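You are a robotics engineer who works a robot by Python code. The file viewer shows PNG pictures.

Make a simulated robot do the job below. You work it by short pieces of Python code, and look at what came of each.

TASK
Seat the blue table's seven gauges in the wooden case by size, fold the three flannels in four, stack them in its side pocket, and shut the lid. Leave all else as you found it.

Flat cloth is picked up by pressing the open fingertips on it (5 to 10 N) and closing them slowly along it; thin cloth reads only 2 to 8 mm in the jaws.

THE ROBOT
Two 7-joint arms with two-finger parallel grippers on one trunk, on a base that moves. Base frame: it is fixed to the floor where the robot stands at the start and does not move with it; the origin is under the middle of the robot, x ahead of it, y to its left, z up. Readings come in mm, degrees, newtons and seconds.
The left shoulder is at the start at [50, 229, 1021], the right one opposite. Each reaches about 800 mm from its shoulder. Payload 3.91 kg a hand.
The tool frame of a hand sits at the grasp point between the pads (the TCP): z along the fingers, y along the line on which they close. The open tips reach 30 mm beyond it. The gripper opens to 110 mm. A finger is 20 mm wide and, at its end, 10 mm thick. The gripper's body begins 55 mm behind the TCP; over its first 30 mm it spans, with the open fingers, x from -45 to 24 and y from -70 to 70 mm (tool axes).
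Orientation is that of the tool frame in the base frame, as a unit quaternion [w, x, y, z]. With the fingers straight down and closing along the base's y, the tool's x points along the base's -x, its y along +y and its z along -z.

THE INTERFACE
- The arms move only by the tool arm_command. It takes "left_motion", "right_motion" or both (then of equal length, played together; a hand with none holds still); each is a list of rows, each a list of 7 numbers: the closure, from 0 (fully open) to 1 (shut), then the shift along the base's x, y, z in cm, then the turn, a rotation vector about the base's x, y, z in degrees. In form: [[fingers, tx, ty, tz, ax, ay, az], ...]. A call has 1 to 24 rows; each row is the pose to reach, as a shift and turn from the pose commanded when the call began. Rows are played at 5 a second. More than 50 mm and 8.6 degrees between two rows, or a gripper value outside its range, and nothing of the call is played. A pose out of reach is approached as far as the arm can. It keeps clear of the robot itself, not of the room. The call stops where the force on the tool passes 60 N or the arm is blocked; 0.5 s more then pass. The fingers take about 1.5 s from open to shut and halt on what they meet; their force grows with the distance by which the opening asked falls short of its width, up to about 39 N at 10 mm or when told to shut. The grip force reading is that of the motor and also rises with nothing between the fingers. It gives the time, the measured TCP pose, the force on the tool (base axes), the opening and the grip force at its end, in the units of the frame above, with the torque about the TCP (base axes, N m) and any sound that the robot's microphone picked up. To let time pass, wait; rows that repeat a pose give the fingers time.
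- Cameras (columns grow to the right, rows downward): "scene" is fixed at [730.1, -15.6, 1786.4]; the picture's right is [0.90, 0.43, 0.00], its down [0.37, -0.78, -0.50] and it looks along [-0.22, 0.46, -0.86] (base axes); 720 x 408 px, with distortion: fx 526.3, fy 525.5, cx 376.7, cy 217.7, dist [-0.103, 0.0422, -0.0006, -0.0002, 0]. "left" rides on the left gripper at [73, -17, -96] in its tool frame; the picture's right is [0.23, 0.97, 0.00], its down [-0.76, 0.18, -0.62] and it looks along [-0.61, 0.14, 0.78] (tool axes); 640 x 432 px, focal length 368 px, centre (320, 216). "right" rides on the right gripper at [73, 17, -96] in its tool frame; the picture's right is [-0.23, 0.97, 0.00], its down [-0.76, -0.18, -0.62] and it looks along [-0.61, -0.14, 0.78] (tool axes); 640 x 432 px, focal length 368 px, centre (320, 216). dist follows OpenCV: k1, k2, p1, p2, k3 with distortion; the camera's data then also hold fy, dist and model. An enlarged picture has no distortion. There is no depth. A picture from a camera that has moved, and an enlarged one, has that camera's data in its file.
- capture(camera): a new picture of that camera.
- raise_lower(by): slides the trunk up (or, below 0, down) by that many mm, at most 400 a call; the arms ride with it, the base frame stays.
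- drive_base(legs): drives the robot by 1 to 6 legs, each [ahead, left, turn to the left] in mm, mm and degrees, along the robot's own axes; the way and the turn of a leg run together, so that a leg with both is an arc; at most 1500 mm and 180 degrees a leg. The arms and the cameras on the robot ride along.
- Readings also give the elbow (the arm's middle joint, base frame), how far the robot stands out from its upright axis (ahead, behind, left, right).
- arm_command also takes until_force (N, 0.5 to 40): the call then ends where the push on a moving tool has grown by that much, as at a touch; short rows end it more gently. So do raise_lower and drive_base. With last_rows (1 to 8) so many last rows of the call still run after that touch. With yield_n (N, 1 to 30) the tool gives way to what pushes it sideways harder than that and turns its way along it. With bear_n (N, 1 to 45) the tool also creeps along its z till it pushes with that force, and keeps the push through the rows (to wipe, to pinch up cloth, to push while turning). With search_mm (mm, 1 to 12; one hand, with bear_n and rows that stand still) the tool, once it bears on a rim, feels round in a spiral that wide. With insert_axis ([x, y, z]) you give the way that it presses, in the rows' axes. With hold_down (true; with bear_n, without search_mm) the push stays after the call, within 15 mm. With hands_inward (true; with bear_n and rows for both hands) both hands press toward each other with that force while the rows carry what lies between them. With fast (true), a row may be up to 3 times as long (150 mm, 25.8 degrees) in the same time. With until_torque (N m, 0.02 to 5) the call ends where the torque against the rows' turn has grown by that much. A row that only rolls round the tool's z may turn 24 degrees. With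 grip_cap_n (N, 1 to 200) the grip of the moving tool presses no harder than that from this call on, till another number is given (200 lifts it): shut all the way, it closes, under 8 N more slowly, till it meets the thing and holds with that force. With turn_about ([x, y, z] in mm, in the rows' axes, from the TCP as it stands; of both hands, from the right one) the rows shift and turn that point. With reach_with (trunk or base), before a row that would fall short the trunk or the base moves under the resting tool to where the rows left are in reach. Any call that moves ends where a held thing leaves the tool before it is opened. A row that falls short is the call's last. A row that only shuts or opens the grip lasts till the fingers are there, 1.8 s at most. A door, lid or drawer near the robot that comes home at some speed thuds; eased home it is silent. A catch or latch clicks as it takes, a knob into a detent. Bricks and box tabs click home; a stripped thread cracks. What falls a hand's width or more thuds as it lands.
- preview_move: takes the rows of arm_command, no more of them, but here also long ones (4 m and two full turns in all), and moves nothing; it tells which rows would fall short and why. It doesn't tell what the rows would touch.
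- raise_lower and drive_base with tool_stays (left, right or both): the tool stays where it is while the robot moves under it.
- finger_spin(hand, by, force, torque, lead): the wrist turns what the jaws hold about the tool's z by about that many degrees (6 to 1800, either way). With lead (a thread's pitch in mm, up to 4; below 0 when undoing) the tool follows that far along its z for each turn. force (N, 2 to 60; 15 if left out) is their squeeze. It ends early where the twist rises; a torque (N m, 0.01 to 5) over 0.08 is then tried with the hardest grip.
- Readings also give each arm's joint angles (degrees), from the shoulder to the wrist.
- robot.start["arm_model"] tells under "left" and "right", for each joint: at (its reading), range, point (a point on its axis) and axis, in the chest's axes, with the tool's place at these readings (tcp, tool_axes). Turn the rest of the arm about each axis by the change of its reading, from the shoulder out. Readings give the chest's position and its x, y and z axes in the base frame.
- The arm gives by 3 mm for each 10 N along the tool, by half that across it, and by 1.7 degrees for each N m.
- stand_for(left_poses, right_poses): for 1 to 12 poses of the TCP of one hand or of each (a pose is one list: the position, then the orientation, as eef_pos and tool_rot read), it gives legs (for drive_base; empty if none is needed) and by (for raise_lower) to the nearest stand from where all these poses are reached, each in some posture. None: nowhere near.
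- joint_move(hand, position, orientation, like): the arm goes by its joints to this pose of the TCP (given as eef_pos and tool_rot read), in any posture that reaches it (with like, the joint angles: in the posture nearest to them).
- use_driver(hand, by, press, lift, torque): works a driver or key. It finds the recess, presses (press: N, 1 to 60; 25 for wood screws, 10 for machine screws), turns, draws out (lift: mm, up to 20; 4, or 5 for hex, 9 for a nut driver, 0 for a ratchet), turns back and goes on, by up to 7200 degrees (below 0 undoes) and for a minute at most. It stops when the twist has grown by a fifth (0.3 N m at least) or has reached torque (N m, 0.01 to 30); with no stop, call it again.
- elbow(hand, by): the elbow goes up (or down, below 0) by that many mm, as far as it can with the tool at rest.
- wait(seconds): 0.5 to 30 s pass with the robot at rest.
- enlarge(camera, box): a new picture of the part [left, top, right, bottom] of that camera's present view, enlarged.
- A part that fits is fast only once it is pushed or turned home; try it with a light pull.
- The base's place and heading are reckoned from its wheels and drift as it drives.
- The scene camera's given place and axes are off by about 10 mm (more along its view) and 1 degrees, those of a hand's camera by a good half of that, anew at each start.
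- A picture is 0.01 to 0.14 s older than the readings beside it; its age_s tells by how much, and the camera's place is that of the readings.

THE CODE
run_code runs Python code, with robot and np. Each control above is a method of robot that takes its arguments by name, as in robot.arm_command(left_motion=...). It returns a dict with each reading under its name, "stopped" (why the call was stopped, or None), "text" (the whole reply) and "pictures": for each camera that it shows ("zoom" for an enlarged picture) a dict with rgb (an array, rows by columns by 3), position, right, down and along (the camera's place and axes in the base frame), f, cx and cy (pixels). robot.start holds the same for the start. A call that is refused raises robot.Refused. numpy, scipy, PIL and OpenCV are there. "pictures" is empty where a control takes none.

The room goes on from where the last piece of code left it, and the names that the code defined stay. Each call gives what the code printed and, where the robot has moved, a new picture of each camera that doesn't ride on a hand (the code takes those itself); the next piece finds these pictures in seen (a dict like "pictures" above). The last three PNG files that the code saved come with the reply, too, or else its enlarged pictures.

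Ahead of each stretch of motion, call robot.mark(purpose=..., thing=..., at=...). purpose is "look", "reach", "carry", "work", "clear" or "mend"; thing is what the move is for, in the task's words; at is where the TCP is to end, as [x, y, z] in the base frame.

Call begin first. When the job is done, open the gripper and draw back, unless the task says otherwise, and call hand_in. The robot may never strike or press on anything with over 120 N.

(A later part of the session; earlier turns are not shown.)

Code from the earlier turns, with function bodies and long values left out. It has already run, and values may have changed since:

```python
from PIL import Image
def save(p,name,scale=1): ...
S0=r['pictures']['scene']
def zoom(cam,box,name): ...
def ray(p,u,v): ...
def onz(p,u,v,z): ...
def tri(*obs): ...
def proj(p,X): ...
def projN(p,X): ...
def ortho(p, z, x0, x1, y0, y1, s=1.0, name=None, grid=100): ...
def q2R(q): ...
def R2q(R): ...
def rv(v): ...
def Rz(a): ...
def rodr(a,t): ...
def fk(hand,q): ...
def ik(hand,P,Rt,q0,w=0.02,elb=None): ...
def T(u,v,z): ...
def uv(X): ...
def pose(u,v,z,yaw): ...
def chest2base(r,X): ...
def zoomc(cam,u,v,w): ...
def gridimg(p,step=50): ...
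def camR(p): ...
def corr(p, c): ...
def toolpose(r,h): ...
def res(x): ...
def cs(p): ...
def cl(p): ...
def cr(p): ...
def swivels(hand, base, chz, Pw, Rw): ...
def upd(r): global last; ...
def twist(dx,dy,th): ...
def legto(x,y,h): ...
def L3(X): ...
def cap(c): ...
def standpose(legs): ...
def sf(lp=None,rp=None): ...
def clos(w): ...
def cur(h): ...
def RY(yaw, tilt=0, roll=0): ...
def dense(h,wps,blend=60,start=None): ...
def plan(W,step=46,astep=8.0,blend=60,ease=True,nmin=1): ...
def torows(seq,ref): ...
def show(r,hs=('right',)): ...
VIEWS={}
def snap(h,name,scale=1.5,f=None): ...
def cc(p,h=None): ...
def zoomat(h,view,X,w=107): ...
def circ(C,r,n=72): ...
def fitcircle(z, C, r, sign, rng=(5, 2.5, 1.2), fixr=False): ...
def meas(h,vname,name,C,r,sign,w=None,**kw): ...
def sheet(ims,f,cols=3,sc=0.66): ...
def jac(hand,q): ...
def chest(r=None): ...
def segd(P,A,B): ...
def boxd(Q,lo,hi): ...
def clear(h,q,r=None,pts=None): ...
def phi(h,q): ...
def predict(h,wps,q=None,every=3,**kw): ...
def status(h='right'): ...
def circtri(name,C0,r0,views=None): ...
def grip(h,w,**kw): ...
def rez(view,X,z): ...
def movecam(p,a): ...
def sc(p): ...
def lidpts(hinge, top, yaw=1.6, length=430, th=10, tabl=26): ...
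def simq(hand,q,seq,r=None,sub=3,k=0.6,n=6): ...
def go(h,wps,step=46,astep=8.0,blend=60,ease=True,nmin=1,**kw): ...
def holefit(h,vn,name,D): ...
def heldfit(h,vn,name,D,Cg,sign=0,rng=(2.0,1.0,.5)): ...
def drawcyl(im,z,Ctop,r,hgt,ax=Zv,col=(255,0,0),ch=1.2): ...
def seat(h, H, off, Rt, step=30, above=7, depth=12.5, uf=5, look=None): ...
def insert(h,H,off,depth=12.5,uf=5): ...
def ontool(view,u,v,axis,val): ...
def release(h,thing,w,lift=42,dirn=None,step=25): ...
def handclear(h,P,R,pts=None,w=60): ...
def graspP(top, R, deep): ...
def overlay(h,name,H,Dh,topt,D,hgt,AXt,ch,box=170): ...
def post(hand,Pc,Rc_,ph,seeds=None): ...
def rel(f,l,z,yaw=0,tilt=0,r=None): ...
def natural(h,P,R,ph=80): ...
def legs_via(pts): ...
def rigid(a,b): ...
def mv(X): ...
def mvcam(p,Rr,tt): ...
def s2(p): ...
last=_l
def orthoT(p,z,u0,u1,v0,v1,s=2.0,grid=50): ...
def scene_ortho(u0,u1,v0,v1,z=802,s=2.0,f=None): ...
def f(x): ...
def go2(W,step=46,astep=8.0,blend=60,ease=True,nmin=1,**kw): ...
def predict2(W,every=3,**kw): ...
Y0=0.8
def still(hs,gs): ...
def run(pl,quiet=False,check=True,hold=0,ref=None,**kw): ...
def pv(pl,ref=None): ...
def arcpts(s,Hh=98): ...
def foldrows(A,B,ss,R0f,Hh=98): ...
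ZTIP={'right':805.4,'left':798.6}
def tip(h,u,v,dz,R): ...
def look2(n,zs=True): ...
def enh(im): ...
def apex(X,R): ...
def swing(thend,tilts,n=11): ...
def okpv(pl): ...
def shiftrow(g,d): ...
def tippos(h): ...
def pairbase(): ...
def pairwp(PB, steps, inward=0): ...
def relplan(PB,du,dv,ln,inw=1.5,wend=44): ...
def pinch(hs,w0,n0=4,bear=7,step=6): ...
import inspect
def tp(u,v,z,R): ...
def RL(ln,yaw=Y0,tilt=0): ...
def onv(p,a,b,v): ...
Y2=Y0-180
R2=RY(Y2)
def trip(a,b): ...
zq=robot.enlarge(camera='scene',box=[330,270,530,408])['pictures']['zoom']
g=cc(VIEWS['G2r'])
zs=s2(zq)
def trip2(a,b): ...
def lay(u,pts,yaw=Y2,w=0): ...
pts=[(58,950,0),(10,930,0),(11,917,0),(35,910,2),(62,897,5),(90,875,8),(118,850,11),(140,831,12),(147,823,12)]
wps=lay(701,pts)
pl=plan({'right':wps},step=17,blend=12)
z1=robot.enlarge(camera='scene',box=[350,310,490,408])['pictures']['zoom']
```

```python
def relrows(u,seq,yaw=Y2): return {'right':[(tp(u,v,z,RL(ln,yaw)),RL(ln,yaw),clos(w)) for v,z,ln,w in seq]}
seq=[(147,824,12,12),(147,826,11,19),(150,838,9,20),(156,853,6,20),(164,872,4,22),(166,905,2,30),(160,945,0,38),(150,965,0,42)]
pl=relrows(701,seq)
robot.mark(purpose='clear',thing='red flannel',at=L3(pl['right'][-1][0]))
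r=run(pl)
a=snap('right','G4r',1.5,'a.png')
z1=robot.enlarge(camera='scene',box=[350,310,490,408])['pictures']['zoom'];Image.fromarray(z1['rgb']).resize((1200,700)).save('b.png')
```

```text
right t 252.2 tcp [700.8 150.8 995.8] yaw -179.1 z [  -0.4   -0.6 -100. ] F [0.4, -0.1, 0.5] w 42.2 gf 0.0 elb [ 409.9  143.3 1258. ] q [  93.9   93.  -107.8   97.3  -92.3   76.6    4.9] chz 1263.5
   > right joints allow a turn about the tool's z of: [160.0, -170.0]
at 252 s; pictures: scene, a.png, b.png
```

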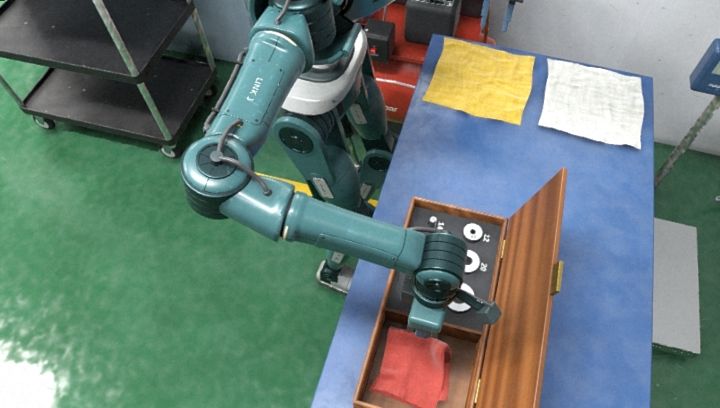

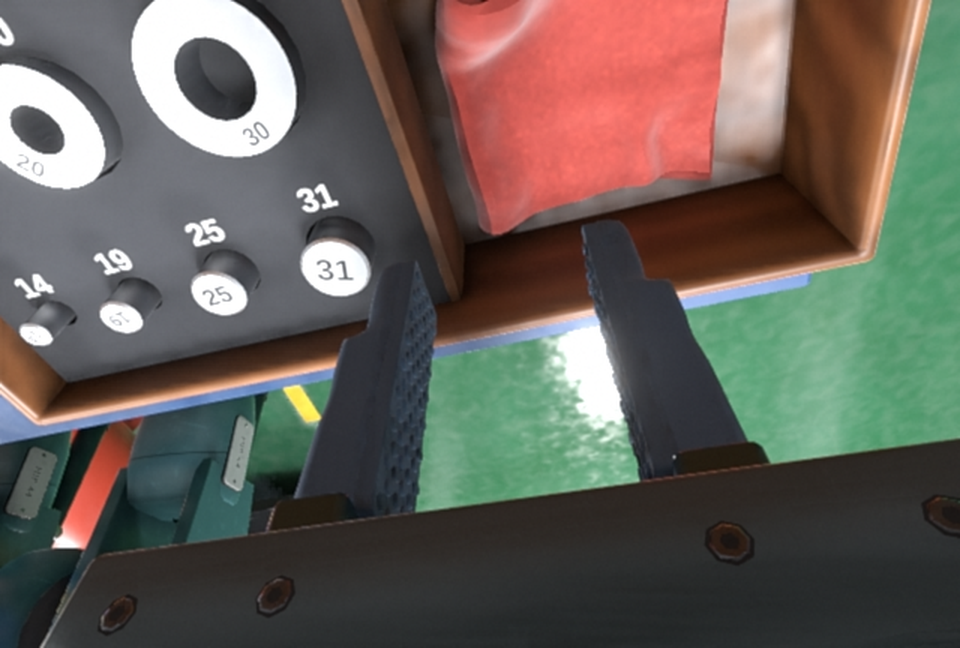

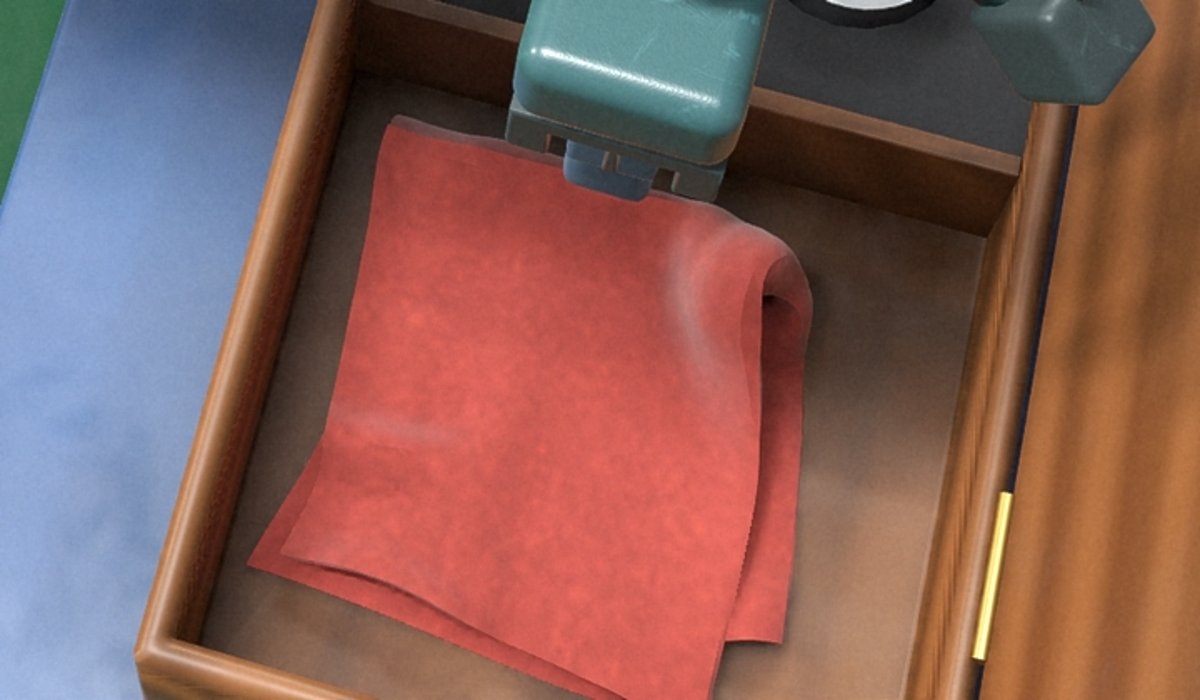

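```python
im,zp=scene_ortho(500,1150,720,1060,z=803,s=1.8,f='a.png')
l=snap('left','Y0l');im2=orthoT(cc(l),796,500,880,800,1060,2.5);Image.fromarray(im2).save('b.png')
print(ZTIP);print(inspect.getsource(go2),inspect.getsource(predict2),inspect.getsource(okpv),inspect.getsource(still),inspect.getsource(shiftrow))
print(last['left_joint angles'],last['chest position'])
```

```text
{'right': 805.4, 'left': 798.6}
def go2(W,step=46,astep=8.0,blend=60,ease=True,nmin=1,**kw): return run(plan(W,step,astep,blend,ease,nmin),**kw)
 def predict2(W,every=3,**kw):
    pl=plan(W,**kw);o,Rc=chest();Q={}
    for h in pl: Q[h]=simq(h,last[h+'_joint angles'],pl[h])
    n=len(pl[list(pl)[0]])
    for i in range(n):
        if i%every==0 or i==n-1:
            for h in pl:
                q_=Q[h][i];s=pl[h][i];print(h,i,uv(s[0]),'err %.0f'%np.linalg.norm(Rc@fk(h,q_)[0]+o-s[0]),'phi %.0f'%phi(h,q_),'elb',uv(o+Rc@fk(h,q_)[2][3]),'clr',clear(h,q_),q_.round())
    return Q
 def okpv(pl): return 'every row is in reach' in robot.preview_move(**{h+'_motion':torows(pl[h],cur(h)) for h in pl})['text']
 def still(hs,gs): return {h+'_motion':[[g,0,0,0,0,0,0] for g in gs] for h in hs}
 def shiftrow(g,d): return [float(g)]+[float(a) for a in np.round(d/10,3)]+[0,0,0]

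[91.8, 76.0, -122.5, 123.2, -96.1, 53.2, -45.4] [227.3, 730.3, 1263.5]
at 252 s; pictures: a.png, b.png
```

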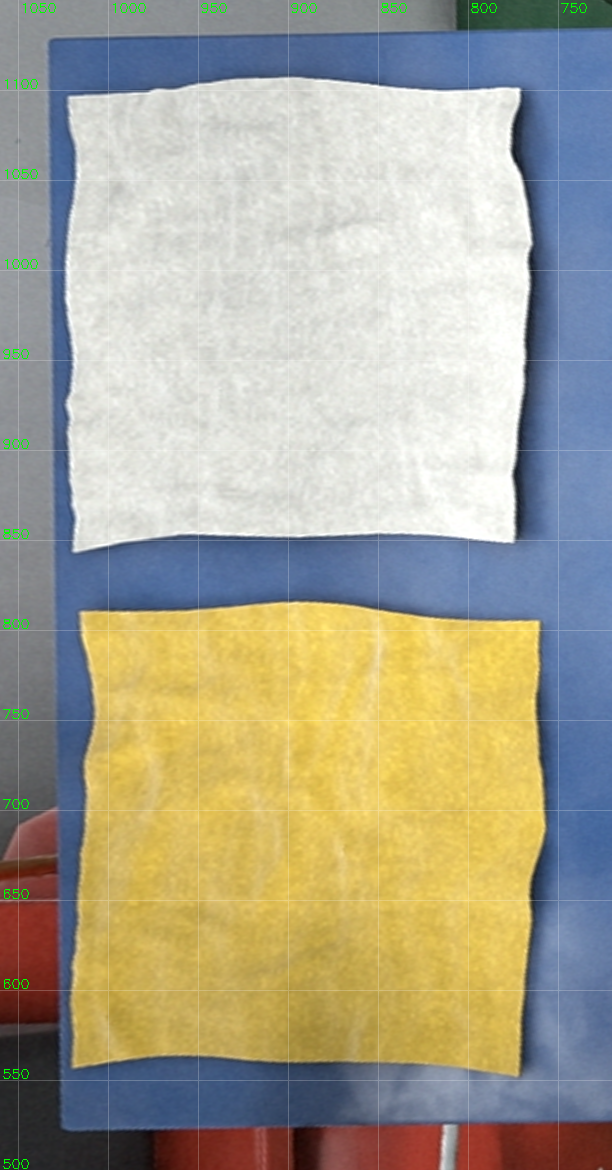

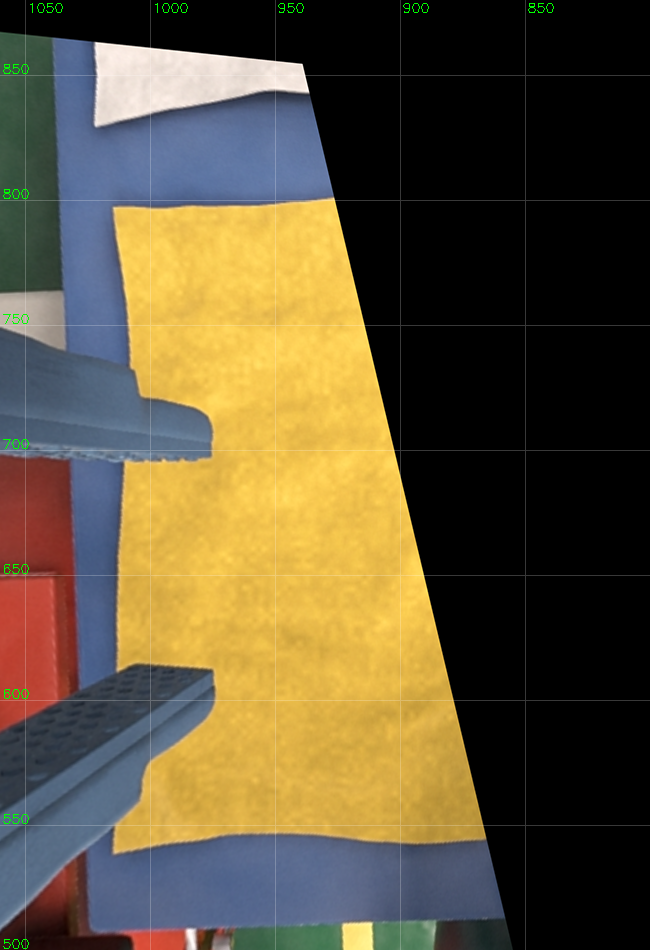

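```python
Rq=RY(Y0-90,6);RqL=RY(Y0+90,-15)
Ph=tip('right',675,773,85,Rq)
wps=[(T(695,330,1010),RY(-160),42),(T(680,600,985),RY(-112,3),42),(Ph,Rq,42)]
qs=predict('right',wps,every=3)
robot.mark(purpose='reach',thing='yellow flannel',at=L3(tip('right',675,773,0,Rq)))
r=go('right',wps)
a=snap('right','Y1r',1.5,'a.png')
im2=orthoT(cc(a),803,520,860,700,960,2.5);Image.fromarray(im2).save('b.png')
```

```text
0 [700.  176.  997.8] err 0 phi 81 elb [ 410.5  143.  1258. ] clr [445.4 433.4 155.2  64.5] [  93.   93. -107.  102.  -93.   77.    7.]
3 [ 695.4  313.5 1007.3] err 0 phi 83 elb [ 452.8  147.2 1258.9] clr [406.5 393.5 168.6  65. ] [  90.   85. -103.  122.  -97.   79.   20.]
6 [688.4 448.5 999. ] err 0 phi 84 elb [ 561.5  187.8 1249.6] clr [300.  287.  167.1  88.7] [  86.   63. -102.  129. -101.   80.   27.]
9 [681.2 582.8 984.6] err 0 phi 87 elb [ 667.4  296.7 1231. ] clr [201.9 188.9 185.2 158.8] [  84.   35. -102.  123. -102.   83.   25.]
12 [676.7 713.6 943.2] err 0 phi 88 elb [ 705.4  438.9 1202.6] clr [155.2 142.2 162.  272.1] [  80.    7. -104.  103. -103.   82.   16.]
14 [675.  776.1 920.2] err 0 phi 89 elb [ 697.7  506.9 1187.9] clr [166.  153.  173.  330.7] [  77.   -5. -106.   89. -102.   82.    7.]
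right t 255.6 tcp [674.6 776.3 919.8] yaw -89.5 z [  0.  -10.5 -99.4] F [0.4, -0.6, 0.5] w 42.2 gf 0.0 elb [ 700.2  510.3 1199.1] q [  78.9   -6.1 -108.    88.4 -100.    79.1    8.3] chz 1263.9
   > right joints allow a turn about the tool's z of: [180.0, -180.0]
at 256 s; pictures: scene, a.png, b.png
```

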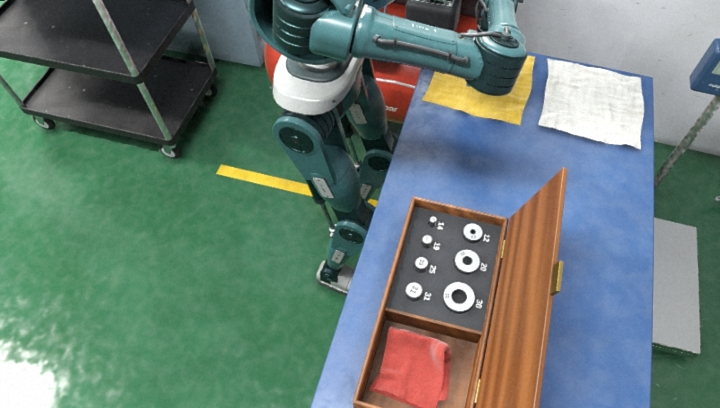

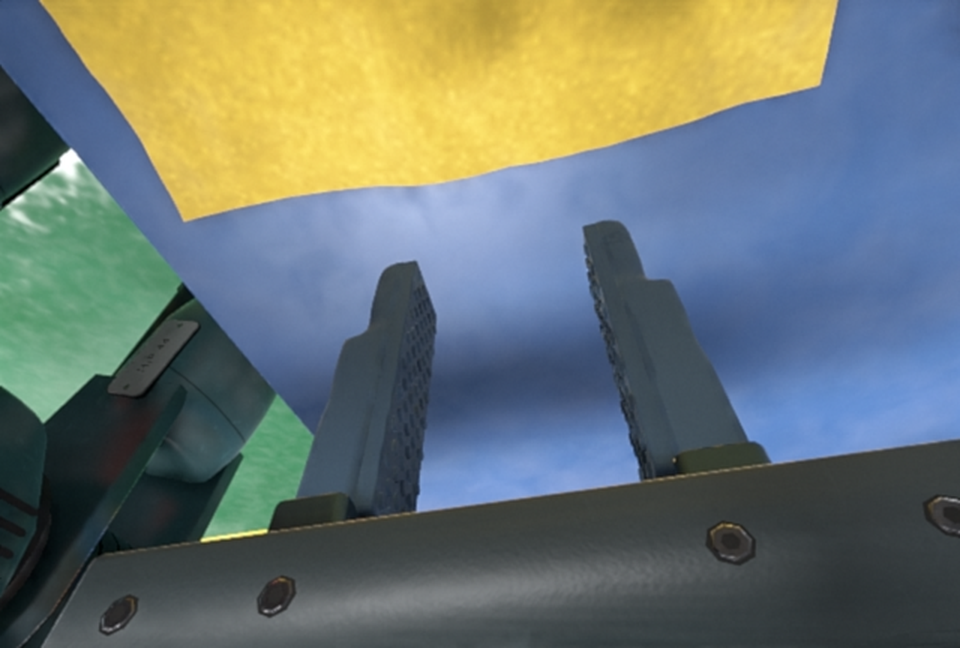

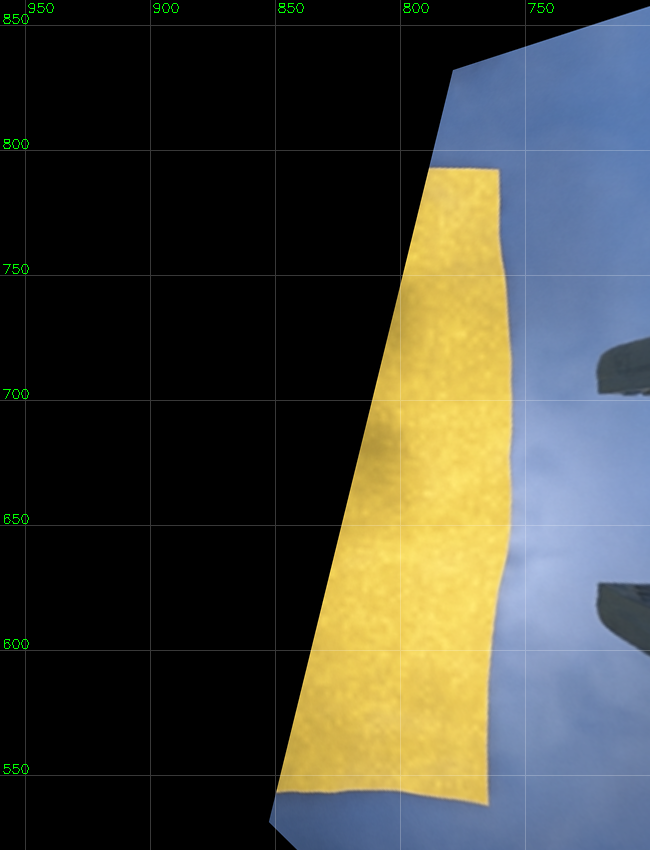

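```python
tR=T(666,768,ZTIP['right']);tL=T(669,1000,ZTIP['left'])
PBy={'right':(tR,Rq),'left':(tL,RqL)}
def steps(du0,dv,ln=22): return [(8,dv*.08,50,0),(45,dv*.4,118,0),(120+du0,dv,138,0),(102+du0,dv,118,ln*.15),(72+du0,dv,99,ln*.4),(28+du0,dv,54,ln*.75),(-8+du0,dv,22,ln),(-26+du0,dv,7,ln)]
for du0,dv,ln in((20,-110,22),(35,-110,22),(20,-60,22),(35,-140,22),(35,-110,18)):
    W=pairwp(PBy,[(0,0,0,0)]+steps(du0,dv,ln),1.5)
    pl={h:[(P,R,1.0) for P,R in W[h]] for h in W}
    print(du0,dv,ln,robot.preview_move(**{h+'_motion':torows(pl[h],cur(h)) for h in pl})['text'])
W=pairwp(PBy,[(0,0,0,0)]+steps(35,-110,22),1.5)
Q=predict2({h:[(P,R,0) for P,R in W[h]] for h in W},every=3)
```

```text
20 -110 22 every row is in reach
35 -110 22 every row is in reach
20 -60 22 every row is in reach
35 -140 22 every row is in reach
35 -110 18 every row is in reach
right 0 [673.1 775.7 904.3] err 0 phi 86 elb [ 697.   511.8 1189.4] clr [169.  156.  176.  329.3] [  77.   -6. -109.   87. -102.   78.    8.]
left 0 [667.5 974.4 917.5] err 0 phi 71 elb [ 481.7 1208.8 1249.1] clr [650.4 822.1 583.1 485.9] [  87.   75. -121.  121.  -97.   51.  -47.]
right 3 [672.  766.  870.2] err 0 phi 88 elb [ 691.2  505.5 1165.6] clr [160.7 147.7 167.7 317.5] [  73.   -5. -111.   86. -106.   76.    7.]
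left 3 [675.  999.7 862.6] err 0 phi 67 elb [ 491.5 1203.8 1227.6] clr [650.4 809.7 601.  505. ] [  75.   73. -117.  110.  -96.   44.  -54.]
right 6 [742.5 710.  957.7] err 0 phi 85 elb [ 708.6  440.7 1221.6] clr [164.8 151.8 166.7 249.2] [  83.    7. -103.   91.  -98.   82.   -3.]
left 6 [745.5 943.6 950.1] err 0 phi 79 elb [ 538.4 1184.8 1238.4] clr [650.4 775.2 535.6 441. ] [  82.   64. -105.  110.  -90.   60.  -47.]
right 9 [777.6 662.6 938.9] err 0 phi 82 elb [ 704.6  401.9 1222.2] clr [168.5 155.5 152.4 195.3] [  83.   14. -107.   95. -107.   77.   -4.]
left 9 [780.6 896.3 931.2] err 0 phi 80 elb [ 575.3 1159.3 1221.2] clr [650.4 735.1 485.4 390.8] [  79.   56. -104.  107. -100.   53.  -38.]
right 12 [678.9 662.6 852.7] err 0 phi 85 elb [ 692.2  425.6 1159. ] clr [144.5 131.5 151.5 232.3] [  72.    9. -121.  109. -138.   81.   27.]
left 12 [682.1 896.3 845. ] err 0 phi 78 elb [ 511.4 1182.7 1169.4] clr [650.4 774.3 520.9 415.2] [  54.   64. -105.  121. -155.   42.   -8.]
right 13 [663.8 662.6 840. ] err 0 phi 86 elb [ 688.1  430.1 1147.4] clr [143.8 130.8 150.8 239.8] [  70.    8. -122.  109. -140.   81.   30.]
left 13 [667.  896.3 832.4] err 0 phi 78 elb [ 502.6 1183.  1160.2] clr [650.4 777.3 525.6 419.4] [  49.   64. -103.  121. -160.   41.   -6.]
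at 256 s; pictures: scene
```

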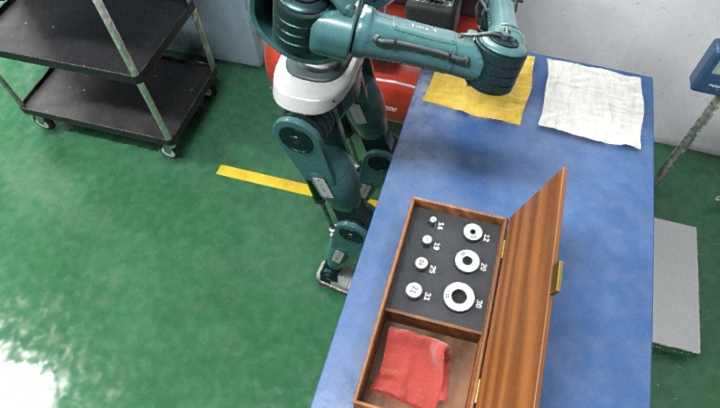

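```python
W={'right':[(tip('right',666,768,7,Rq),Rq,42)],'left':[(tip('left',669,1000,7,RqL),RqL,42)]}
robot.mark(purpose='reach',thing='yellow flannel',at=L3(tip('right',666,768,0,Rq)))
r=go2(W,step=35)
robot.mark(purpose='work',thing='yellow flannel',at=L3(tip('right',666,768,0,Rq)))
r=pinch(['right','left'],42,n0=5)
print(uv(tippos('right')),uv(tippos('left')))
a,b=look2('Y2')
```

```text
right t 257.1 tcp [666.6 770.5 841.6] yaw -89.2 z [ -0.1 -10.3 -99.5] F [0.4, -0.7, 0.5] w 42.2 gf 0.1 elb [ 685.   517.  1156.1] q [  70.9   -7.6 -114.7   81.7 -106.2   72.3    6.9] chz 1263.3
left t 257.1 tcp [ 669.5 1007.6  834.4] yaw -269.0 z [  0.6 -25.6 -96.7] F [0.5, -0.4, -0.2] w 41.1 gf 0.0 elb [ 501.3 1199.6 1223. ] q [  75.3   70.4 -122.3  106.6  -96.1   38.6  -55.7] chz 1263.3
   > left joints allow a turn about the tool's z of: [110.0, -230.0]
   > right joints allow a turn about the tool's z of: [190.0, -180.0]
right t 271.0 tcp [666.  769.7 835.4] yaw -89.0 z [  0.4  -9.9 -99.5] F [-0.2, -1.1, 7.2] w 2.6 gf 18.8 elb [ 683.9  517.3 1152.1] q [  70.2   -7.6 -115.2   81.  -106.9   71.6    6.6] chz 1263.3
left t 271.0 tcp [ 669.7 1006.5  831.6] yaw -269.0 z [  0.8 -26.5 -96.4] F [0.4, -0.6, 6.8] w 2.2 gf 37.6 elb [ 502.3 1199.5 1221. ] q [  74.6   70.  -121.9  106.1  -95.7   38.   -56.2] chz 1263.3
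   > left_mean force: [-0.21, -0.77, 7.07]
   > right_mean force: [0.3, -0.64, 6.82]
   > left joints allow a turn about the tool's z of: [110.0, -230.0]
   > right joints allow a turn about the tool's z of: [190.0, -180.0]
[666.1 766.7 805.5] [669.9 998.5 802.7]
at 271 s; pictures: scene, a.png
```

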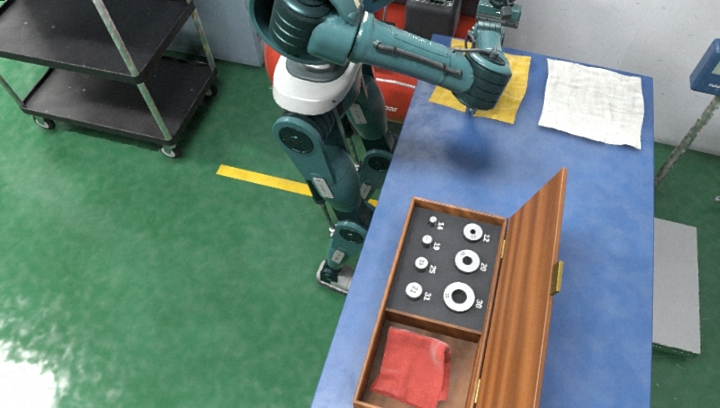

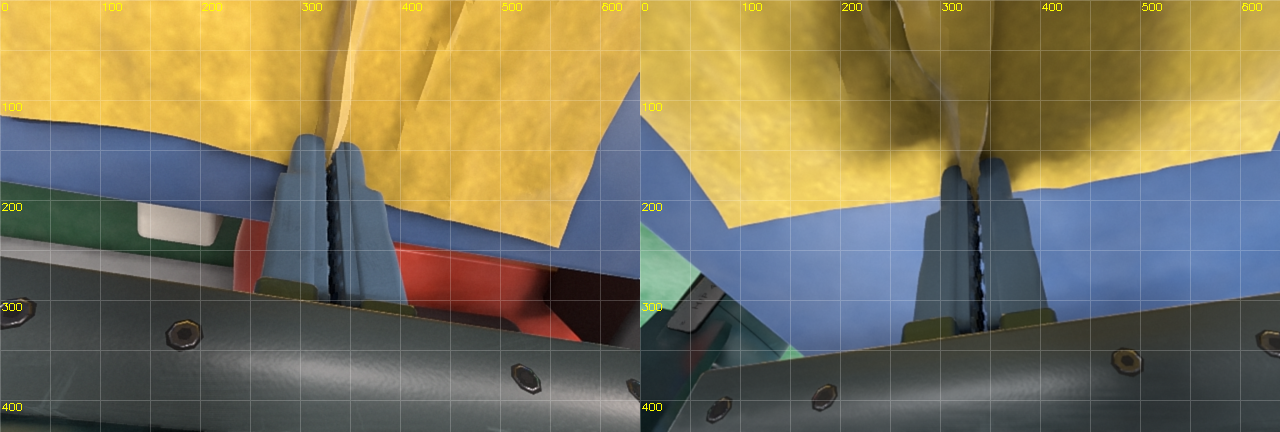

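```python
ia=orthoT(cc(a),800,520,820,880,1060,2.2);ib=orthoT(cc(b),803,520,820,720,900,2.2);Image.fromarray(np.hstack([ia,ib])).save('c.png')
PB=pairbase();st=steps(25,-110,22)
W=pairwp(PB,st[:3],1.5);W={h:[(P,R,0) for P,R in W[h]] for h in W}
robot.mark(purpose='work',thing='yellow flannel',at=L3(W['right'][-1][0]))
r=go2(W,step=26,blend=40)
a,b=look2('Y3')
p=s2(S0);c=proj(p,T(810,770,870))
zq=robot.enlarge(camera='scene',box=[int(c[0]-80),int(c[1]-55),int(c[0]+80),int(c[1]+55)])['pictures']['zoom'];Image.fromarray(zq['rgb']).save('b.png')
```

```text
right t 273.7 tcp [811.2 660.7 971.7] yaw -89.0 z [  0.8 -10.4 -99.5] F [0.2, -0.5, 0.2] w 2.6 gf 18.7 elb [ 707.9  408.9 1240.9] q [  86.7   12.8 -104.4   84.5  -93.9   80.2  -17.2] chz 1263.0
left t 273.7 tcp [814.3 894.6 966.9] yaw -269.0 z [  0.8 -26.5 -96.4] F [0.2, -0.4, -0.4] w 2.2 gf 37.9 elb [ 605.3 1137.3 1251. ] q [  88.5   49.2 -108.5   96.5  -81.7   59.6  -47. ] chz 1263.0
   > left joints allow a turn about the tool's z of: [120.0, -220.0]
   > right joints allow a turn about the tool's z of: [190.0, -150.0]
at 275 s; pictures: scene, c.png, a.png, b.png
```

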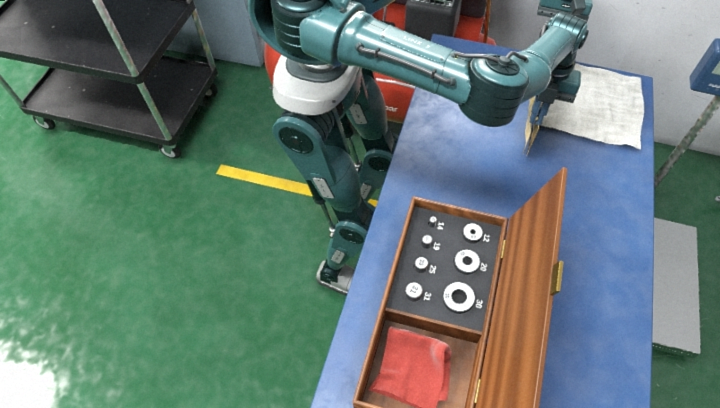

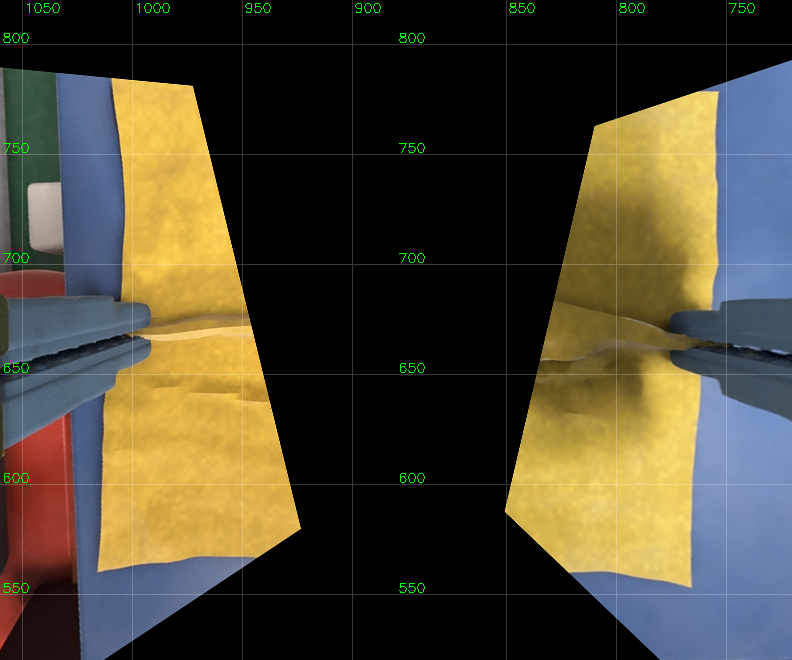

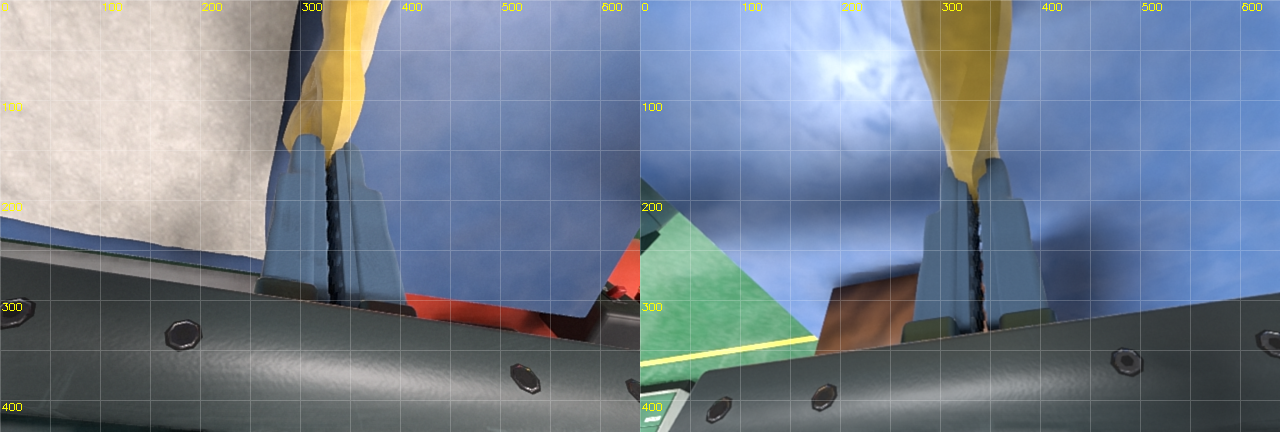

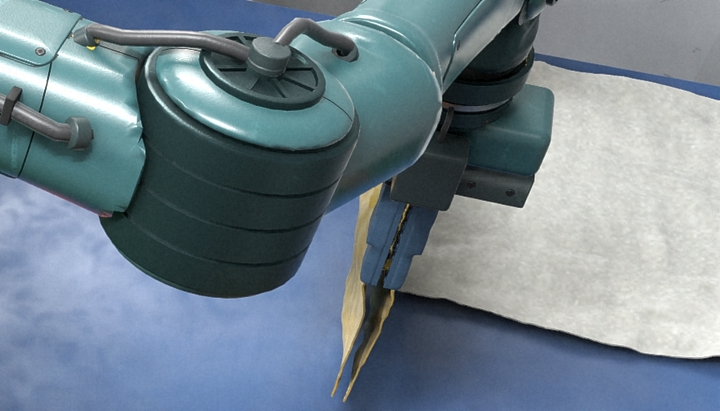

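```python
W=pairwp(PB,st[3:],1.5);W={h:[(P,R,0) for P,R in W[h]] for h in W}
robot.mark(purpose='work',thing='yellow flannel',at=L3(W['right'][-1][0]))
r=go2(W,step=20,blend=25)
if r and not r['stopped']:
    pl=relplan(PB,st[-1][0],-110,22)
    robot.mark(purpose='clear',thing='yellow flannel',at=L3(pl['right'][-1][0]))
    r=run(pl)
a,b=look2('Y4')
im,zp=scene_ortho(560,900,580,960,z=806,s=2.0,f='b.png')
ia=orthoT(cc(a),803,600,860,760,960,2.5);ib=orthoT(cc(b),806,600,860,600,800,2.5);Image.fromarray(np.hstack([ia,ib])).save('c.png')
```

```text
right t 277.7 tcp [653.9 661.  839.1] yaw -89.2 z [ 36.7 -10.2 -92.5] F [0.7, -0.6, 0.7] w 2.6 gf 18.6 elb [ 691.5  437.7 1154.9] q [  71.8    6.9 -125.   110.  -139.3   80.3   33. ] chz 1262.9
left t 277.7 tcp [657.1 895.2 835.4] yaw -269.1 z [ 36.4 -25.9 -89.5] F [0.3, -0.2, -0.1] w 2.2 gf 37.7 elb [ 516.8 1182.9 1174.2] q [  58.4   63.3 -114.5  123.4 -163.6   41.     1.9] chz 1262.9
   > left joints allow a turn about the tool's z of: [170.0, -270.0]
   > right joints allow a turn about the tool's z of: [170.0, -220.0]
right t 279.5 tcp [663.1 662.  935.6] yaw -89.0 z [  6.2  -9.1 -99.4] F [0.3, -0.8, 0.1] w 44.0 gf 0.0 elb [ 703.4  398.2 1216. ] q [  82.1   14.8 -110.2  114.1 -108.8   79.3   13.9] chz 1264.6
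left t 279.5 tcp [667.4 895.  932.1] yaw -269.0 z [  6.3 -26.4 -96.3] F [0.4, -0.5, -0.2] w 43.5 gf 0.1 elb [ 529.1 1190.  1236.1] q [  81.9   65.9 -114.4  127.8 -109.9   52.1  -24.9] chz 1264.6
   > left joints allow a turn about the tool's z of: [150.0, -200.0]
   > right joints allow a turn about the tool's z of: [180.0, -190.0]
at 280 s; pictures: scene, a.png, b.png, c.png
```

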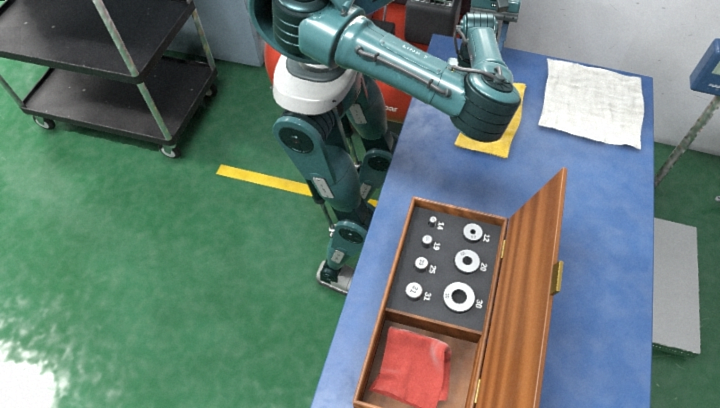

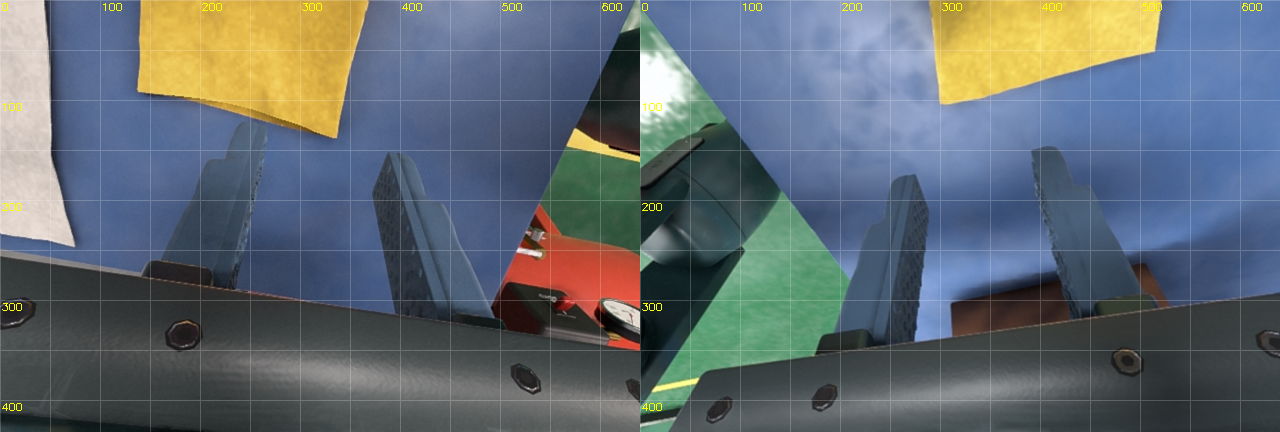

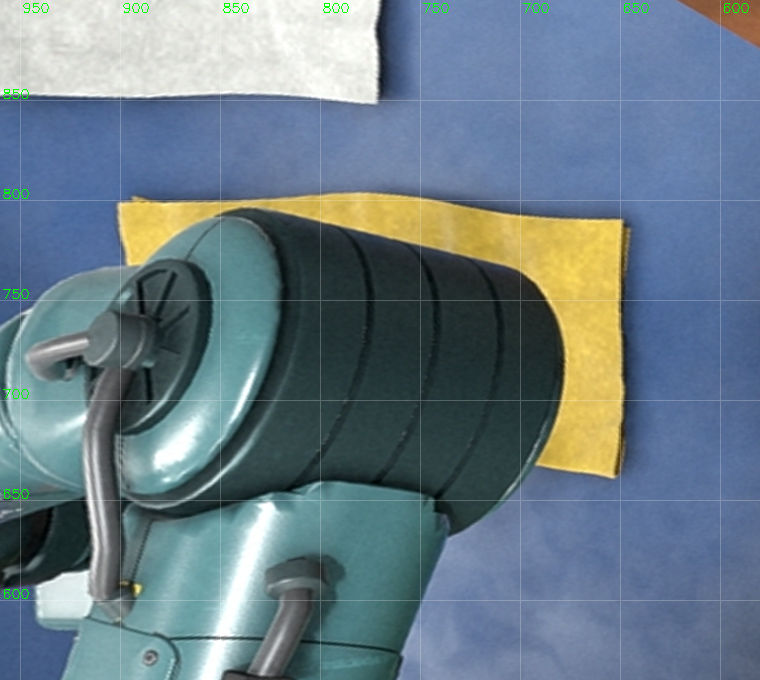

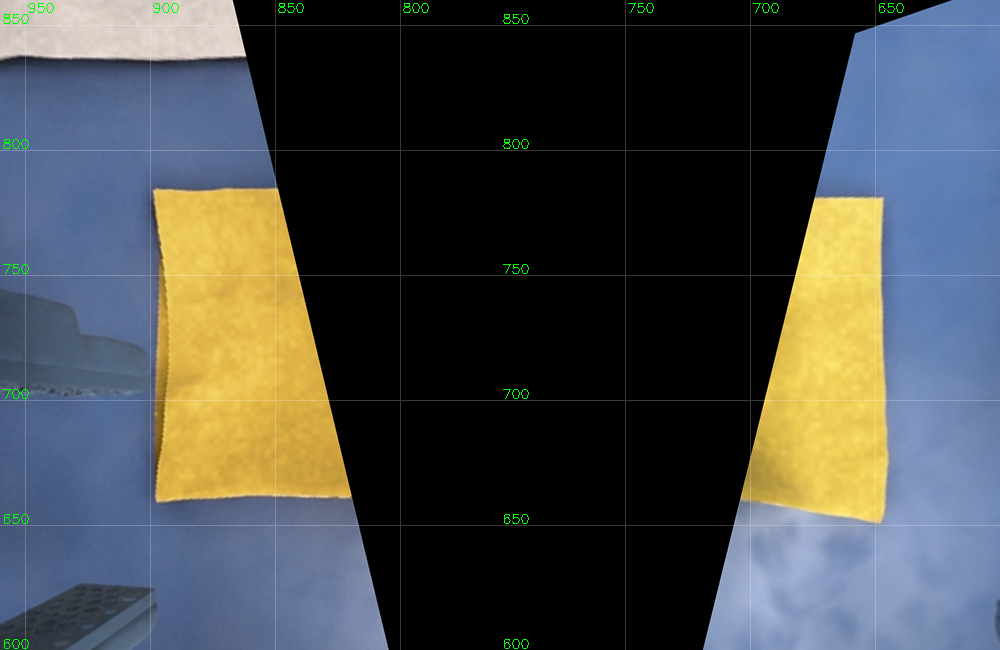

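```python
Ry=RY(-180.8)
RW=RY(Y0)
W={'right':[(tip('right',700,740,75,RY(-150)),RY(-150),52),(tip('right',713,772,45,Ry),Ry,55),(tip('right',713,772,11,Ry),Ry,55)],
   'left':[(tip('left',740,945,110,RY(55,-8)),RY(55,-8),60),(tip('left',820,950,110,RY(10)),RY(10),90),(tip('left',830,945,108,RW),RW,100)]}
Q=predict2(W,every=3,blend=40)
robot.mark(purpose='reach',thing='yellow flannel',at=L3(tip('right',713,772,3,Ry)))
r=go2(W,blend=40)
a,b=look2('Y5')
ia=orthoT(cc(a),800,760,1100,740,1060,2.0);ib=orthoT(cc(b),806,600,860,620,920,2.5);Image.fromarray(ia).save('b.png');Image.fromarray(ib).save('c.png')
```

```text
right 0 [665.7 667.5 933.8] err 0 phi 85 elb [ 702.7  401.  1211.9] clr [163.3 150.3 167.9 238.8] [  81.   14. -109.  113. -109.   79.   17.]
left 0 [672.7 898.8 932.5] err 0 phi 78 elb [ 529.3 1188.9 1235.2] clr [650.5 782.  514.2 415.1] [  81.   66. -113.  127. -108.   53.  -29.]
right 3 [679.7 697.  924.3] err 0 phi 89 elb [ 701.2  419.1 1191.8] clr [152.6 139.6 157.8 244. ] [  77.   11. -106.  105. -108.   80.   35.]
left 3 [701.1 919.  934.9] err 0 phi 79 elb [ 539.7 1183.6 1234.6] clr [650.5 773.  512.  420.5] [  81.   64. -109.  119.  -99.   59.  -51.]
right 6 [692.7 724.9 914.4] err 0 phi 92 elb [ 697.8  436.3 1174.2] clr [146.1 133.1 152.4 258.1] [  74.    8. -103.   98. -108.   79.   54.]
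left 6 [730.1 937.2 937. ] err 0 phi 79 elb [ 555.1 1174.4 1232.5] clr [650.5 758.3 508.4 429.3] [  81.   60. -106.  111.  -94.   66.  -70.]
right 9 [703.1 748.  901.9] err 0 phi 95 elb [ 693.6  455.4 1160. ] clr [144.6 131.6 151.6 277.5] [  71.    4. -101.   91. -110.   78.   70.]
left 9 [764.3 947.8 938.3] err 0 phi 80 elb [ 575.3 1160.4 1229.6] clr [650.5 737.6 499.2 442.1] [  81.   56. -104.  103.  -94.   70.  -91.]
right 12 [709.7 763.9 886.6] err 0 phi 97 elb [ 688.3  472.6 1147.7] clr [147.5 134.5 154.5 284.9] [  69.    1. -101.   85. -111.   78.   84.]
left 12 [800.7 949.4 938.4] err 0 phi 81 elb [ 595.2 1144.2 1226.8] clr [650.5 715.1 486.1 453.1] [  81.   51. -102.   96.  -96.   72. -115.]
right 15 [713.  772.  846.4] err 0 phi 98 elb [ 677.5  487.6 1127. ] clr [155.1 142.1 162.1 287.7] [  64.   -2. -103.   77. -113.   74.   87.]
left 15 [830.  945.  936.6] err 0 phi 81 elb [ 611.7 1128.  1222.9] clr [650.1 693.8 475.8 451.1] [  80.   47. -101.   90.  -97.   72. -135.]
right t 283.3 tcp [713.7 771.4 846.2] yaw -180.4 z [  -0.6   -0.3 -100. ] F [0.5, -0.6, 0.6] w 55.9 gf 0.1 elb [ 676.9  486.9 1123.1] q [  63.8   -1.6 -101.8   77.3 -113.7   74.9   86.3] chz 1263.5
left t 283.3 tcp [830.5 945.5 936.5] yaw 0.9 z [  -0.4   -0.6 -100. ] F [0.4, -0.4, 0.2] w 100.1 gf 0.0 elb [ 619.2 1123.7 1246. ] q [  87.6   45.4 -111.8   89.9  -91.4   66.5 -135.1] chz 1263.5
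   > left joints allow a turn about the tool's z of: [30.0, -300.0]
   > right joints allow a turn about the tool's z of: [110.0, -260.0]
at 283 s; pictures: scene, a.png, b.png, c.png
```

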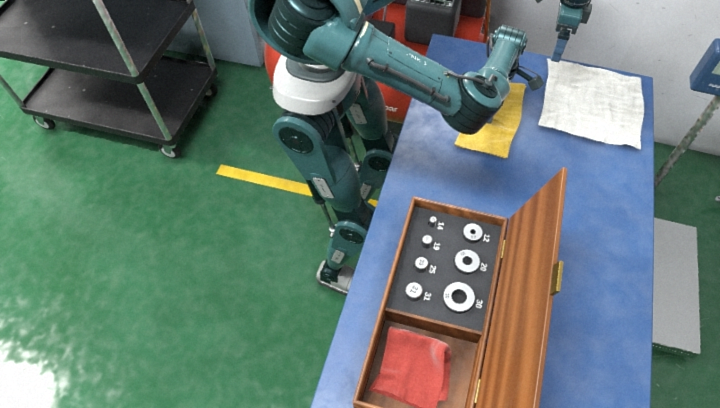

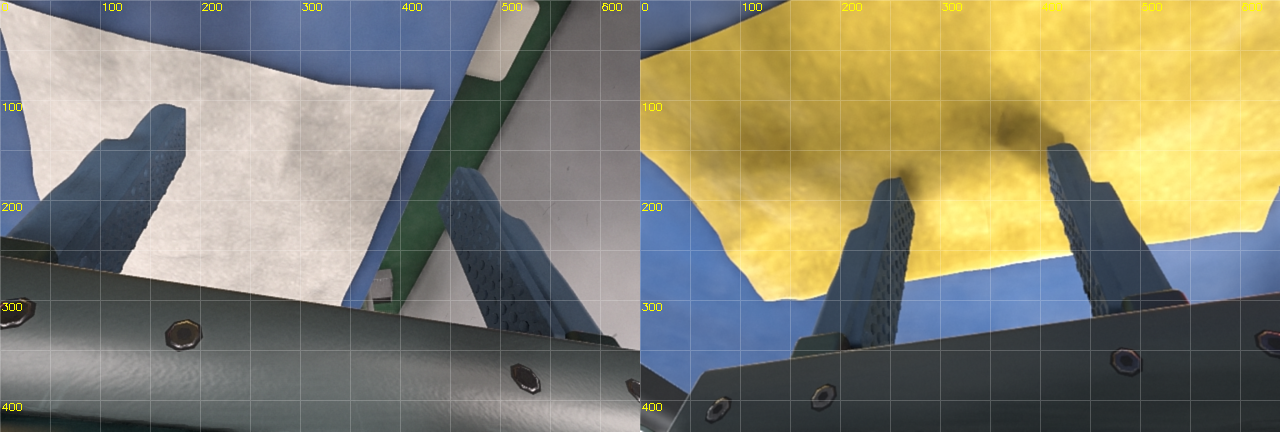

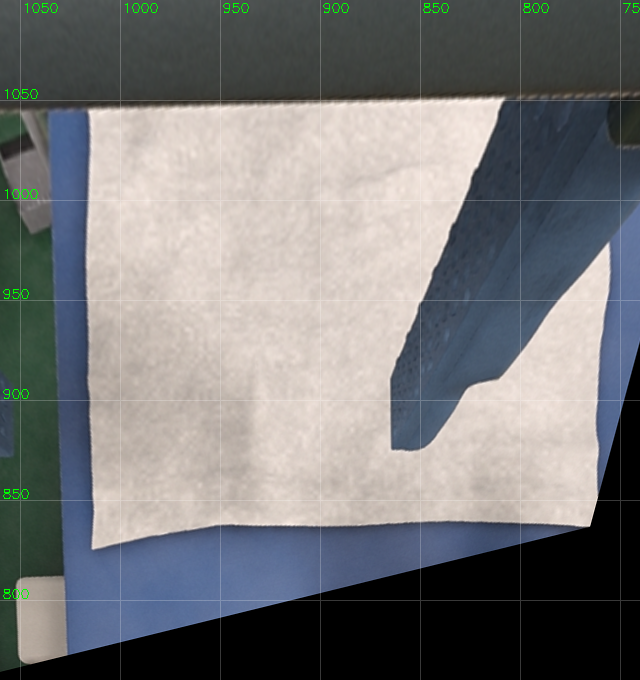

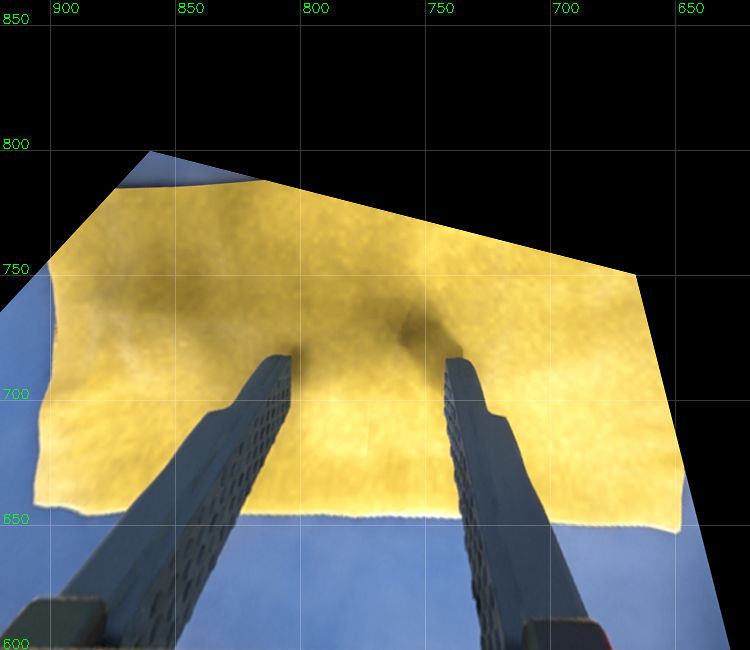

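```python
robot.mark(purpose='work',thing='yellow flannel',at=L3(tip('right',713,772,2,Ry)))
r=pinch(['right'],55,n0=5)
print(uv(tippos('right')))
b=snap('right','Y6r',1.5,'a.png')
ib=orthoT(cc(b),806,600,860,620,920,2.5);Image.fromarray(ib).save('b.png')
```

```text
right t 298.5 tcp [713.1 772.7 835.9] yaw -180.8 z [  -0.6    0.3 -100. ] F [0.4, -0.5, 7.4] w 8.5 gf 32.5 elb [ 673.1  489.5 1118.1] q [  62.6   -2.1 -102.2   75.7 -114.5   73.7   86. ] chz 1263.5
   > left_mean force: [0.36, -0.45, -0.05]
   > right_mean force: [0.11, 0.37, 6.6]
   > right joints allow a turn about the tool's z of: [110.0, -260.0]
[712.9 772.8 805.9]
at 299 s; pictures: scene, a.png, b.png
```

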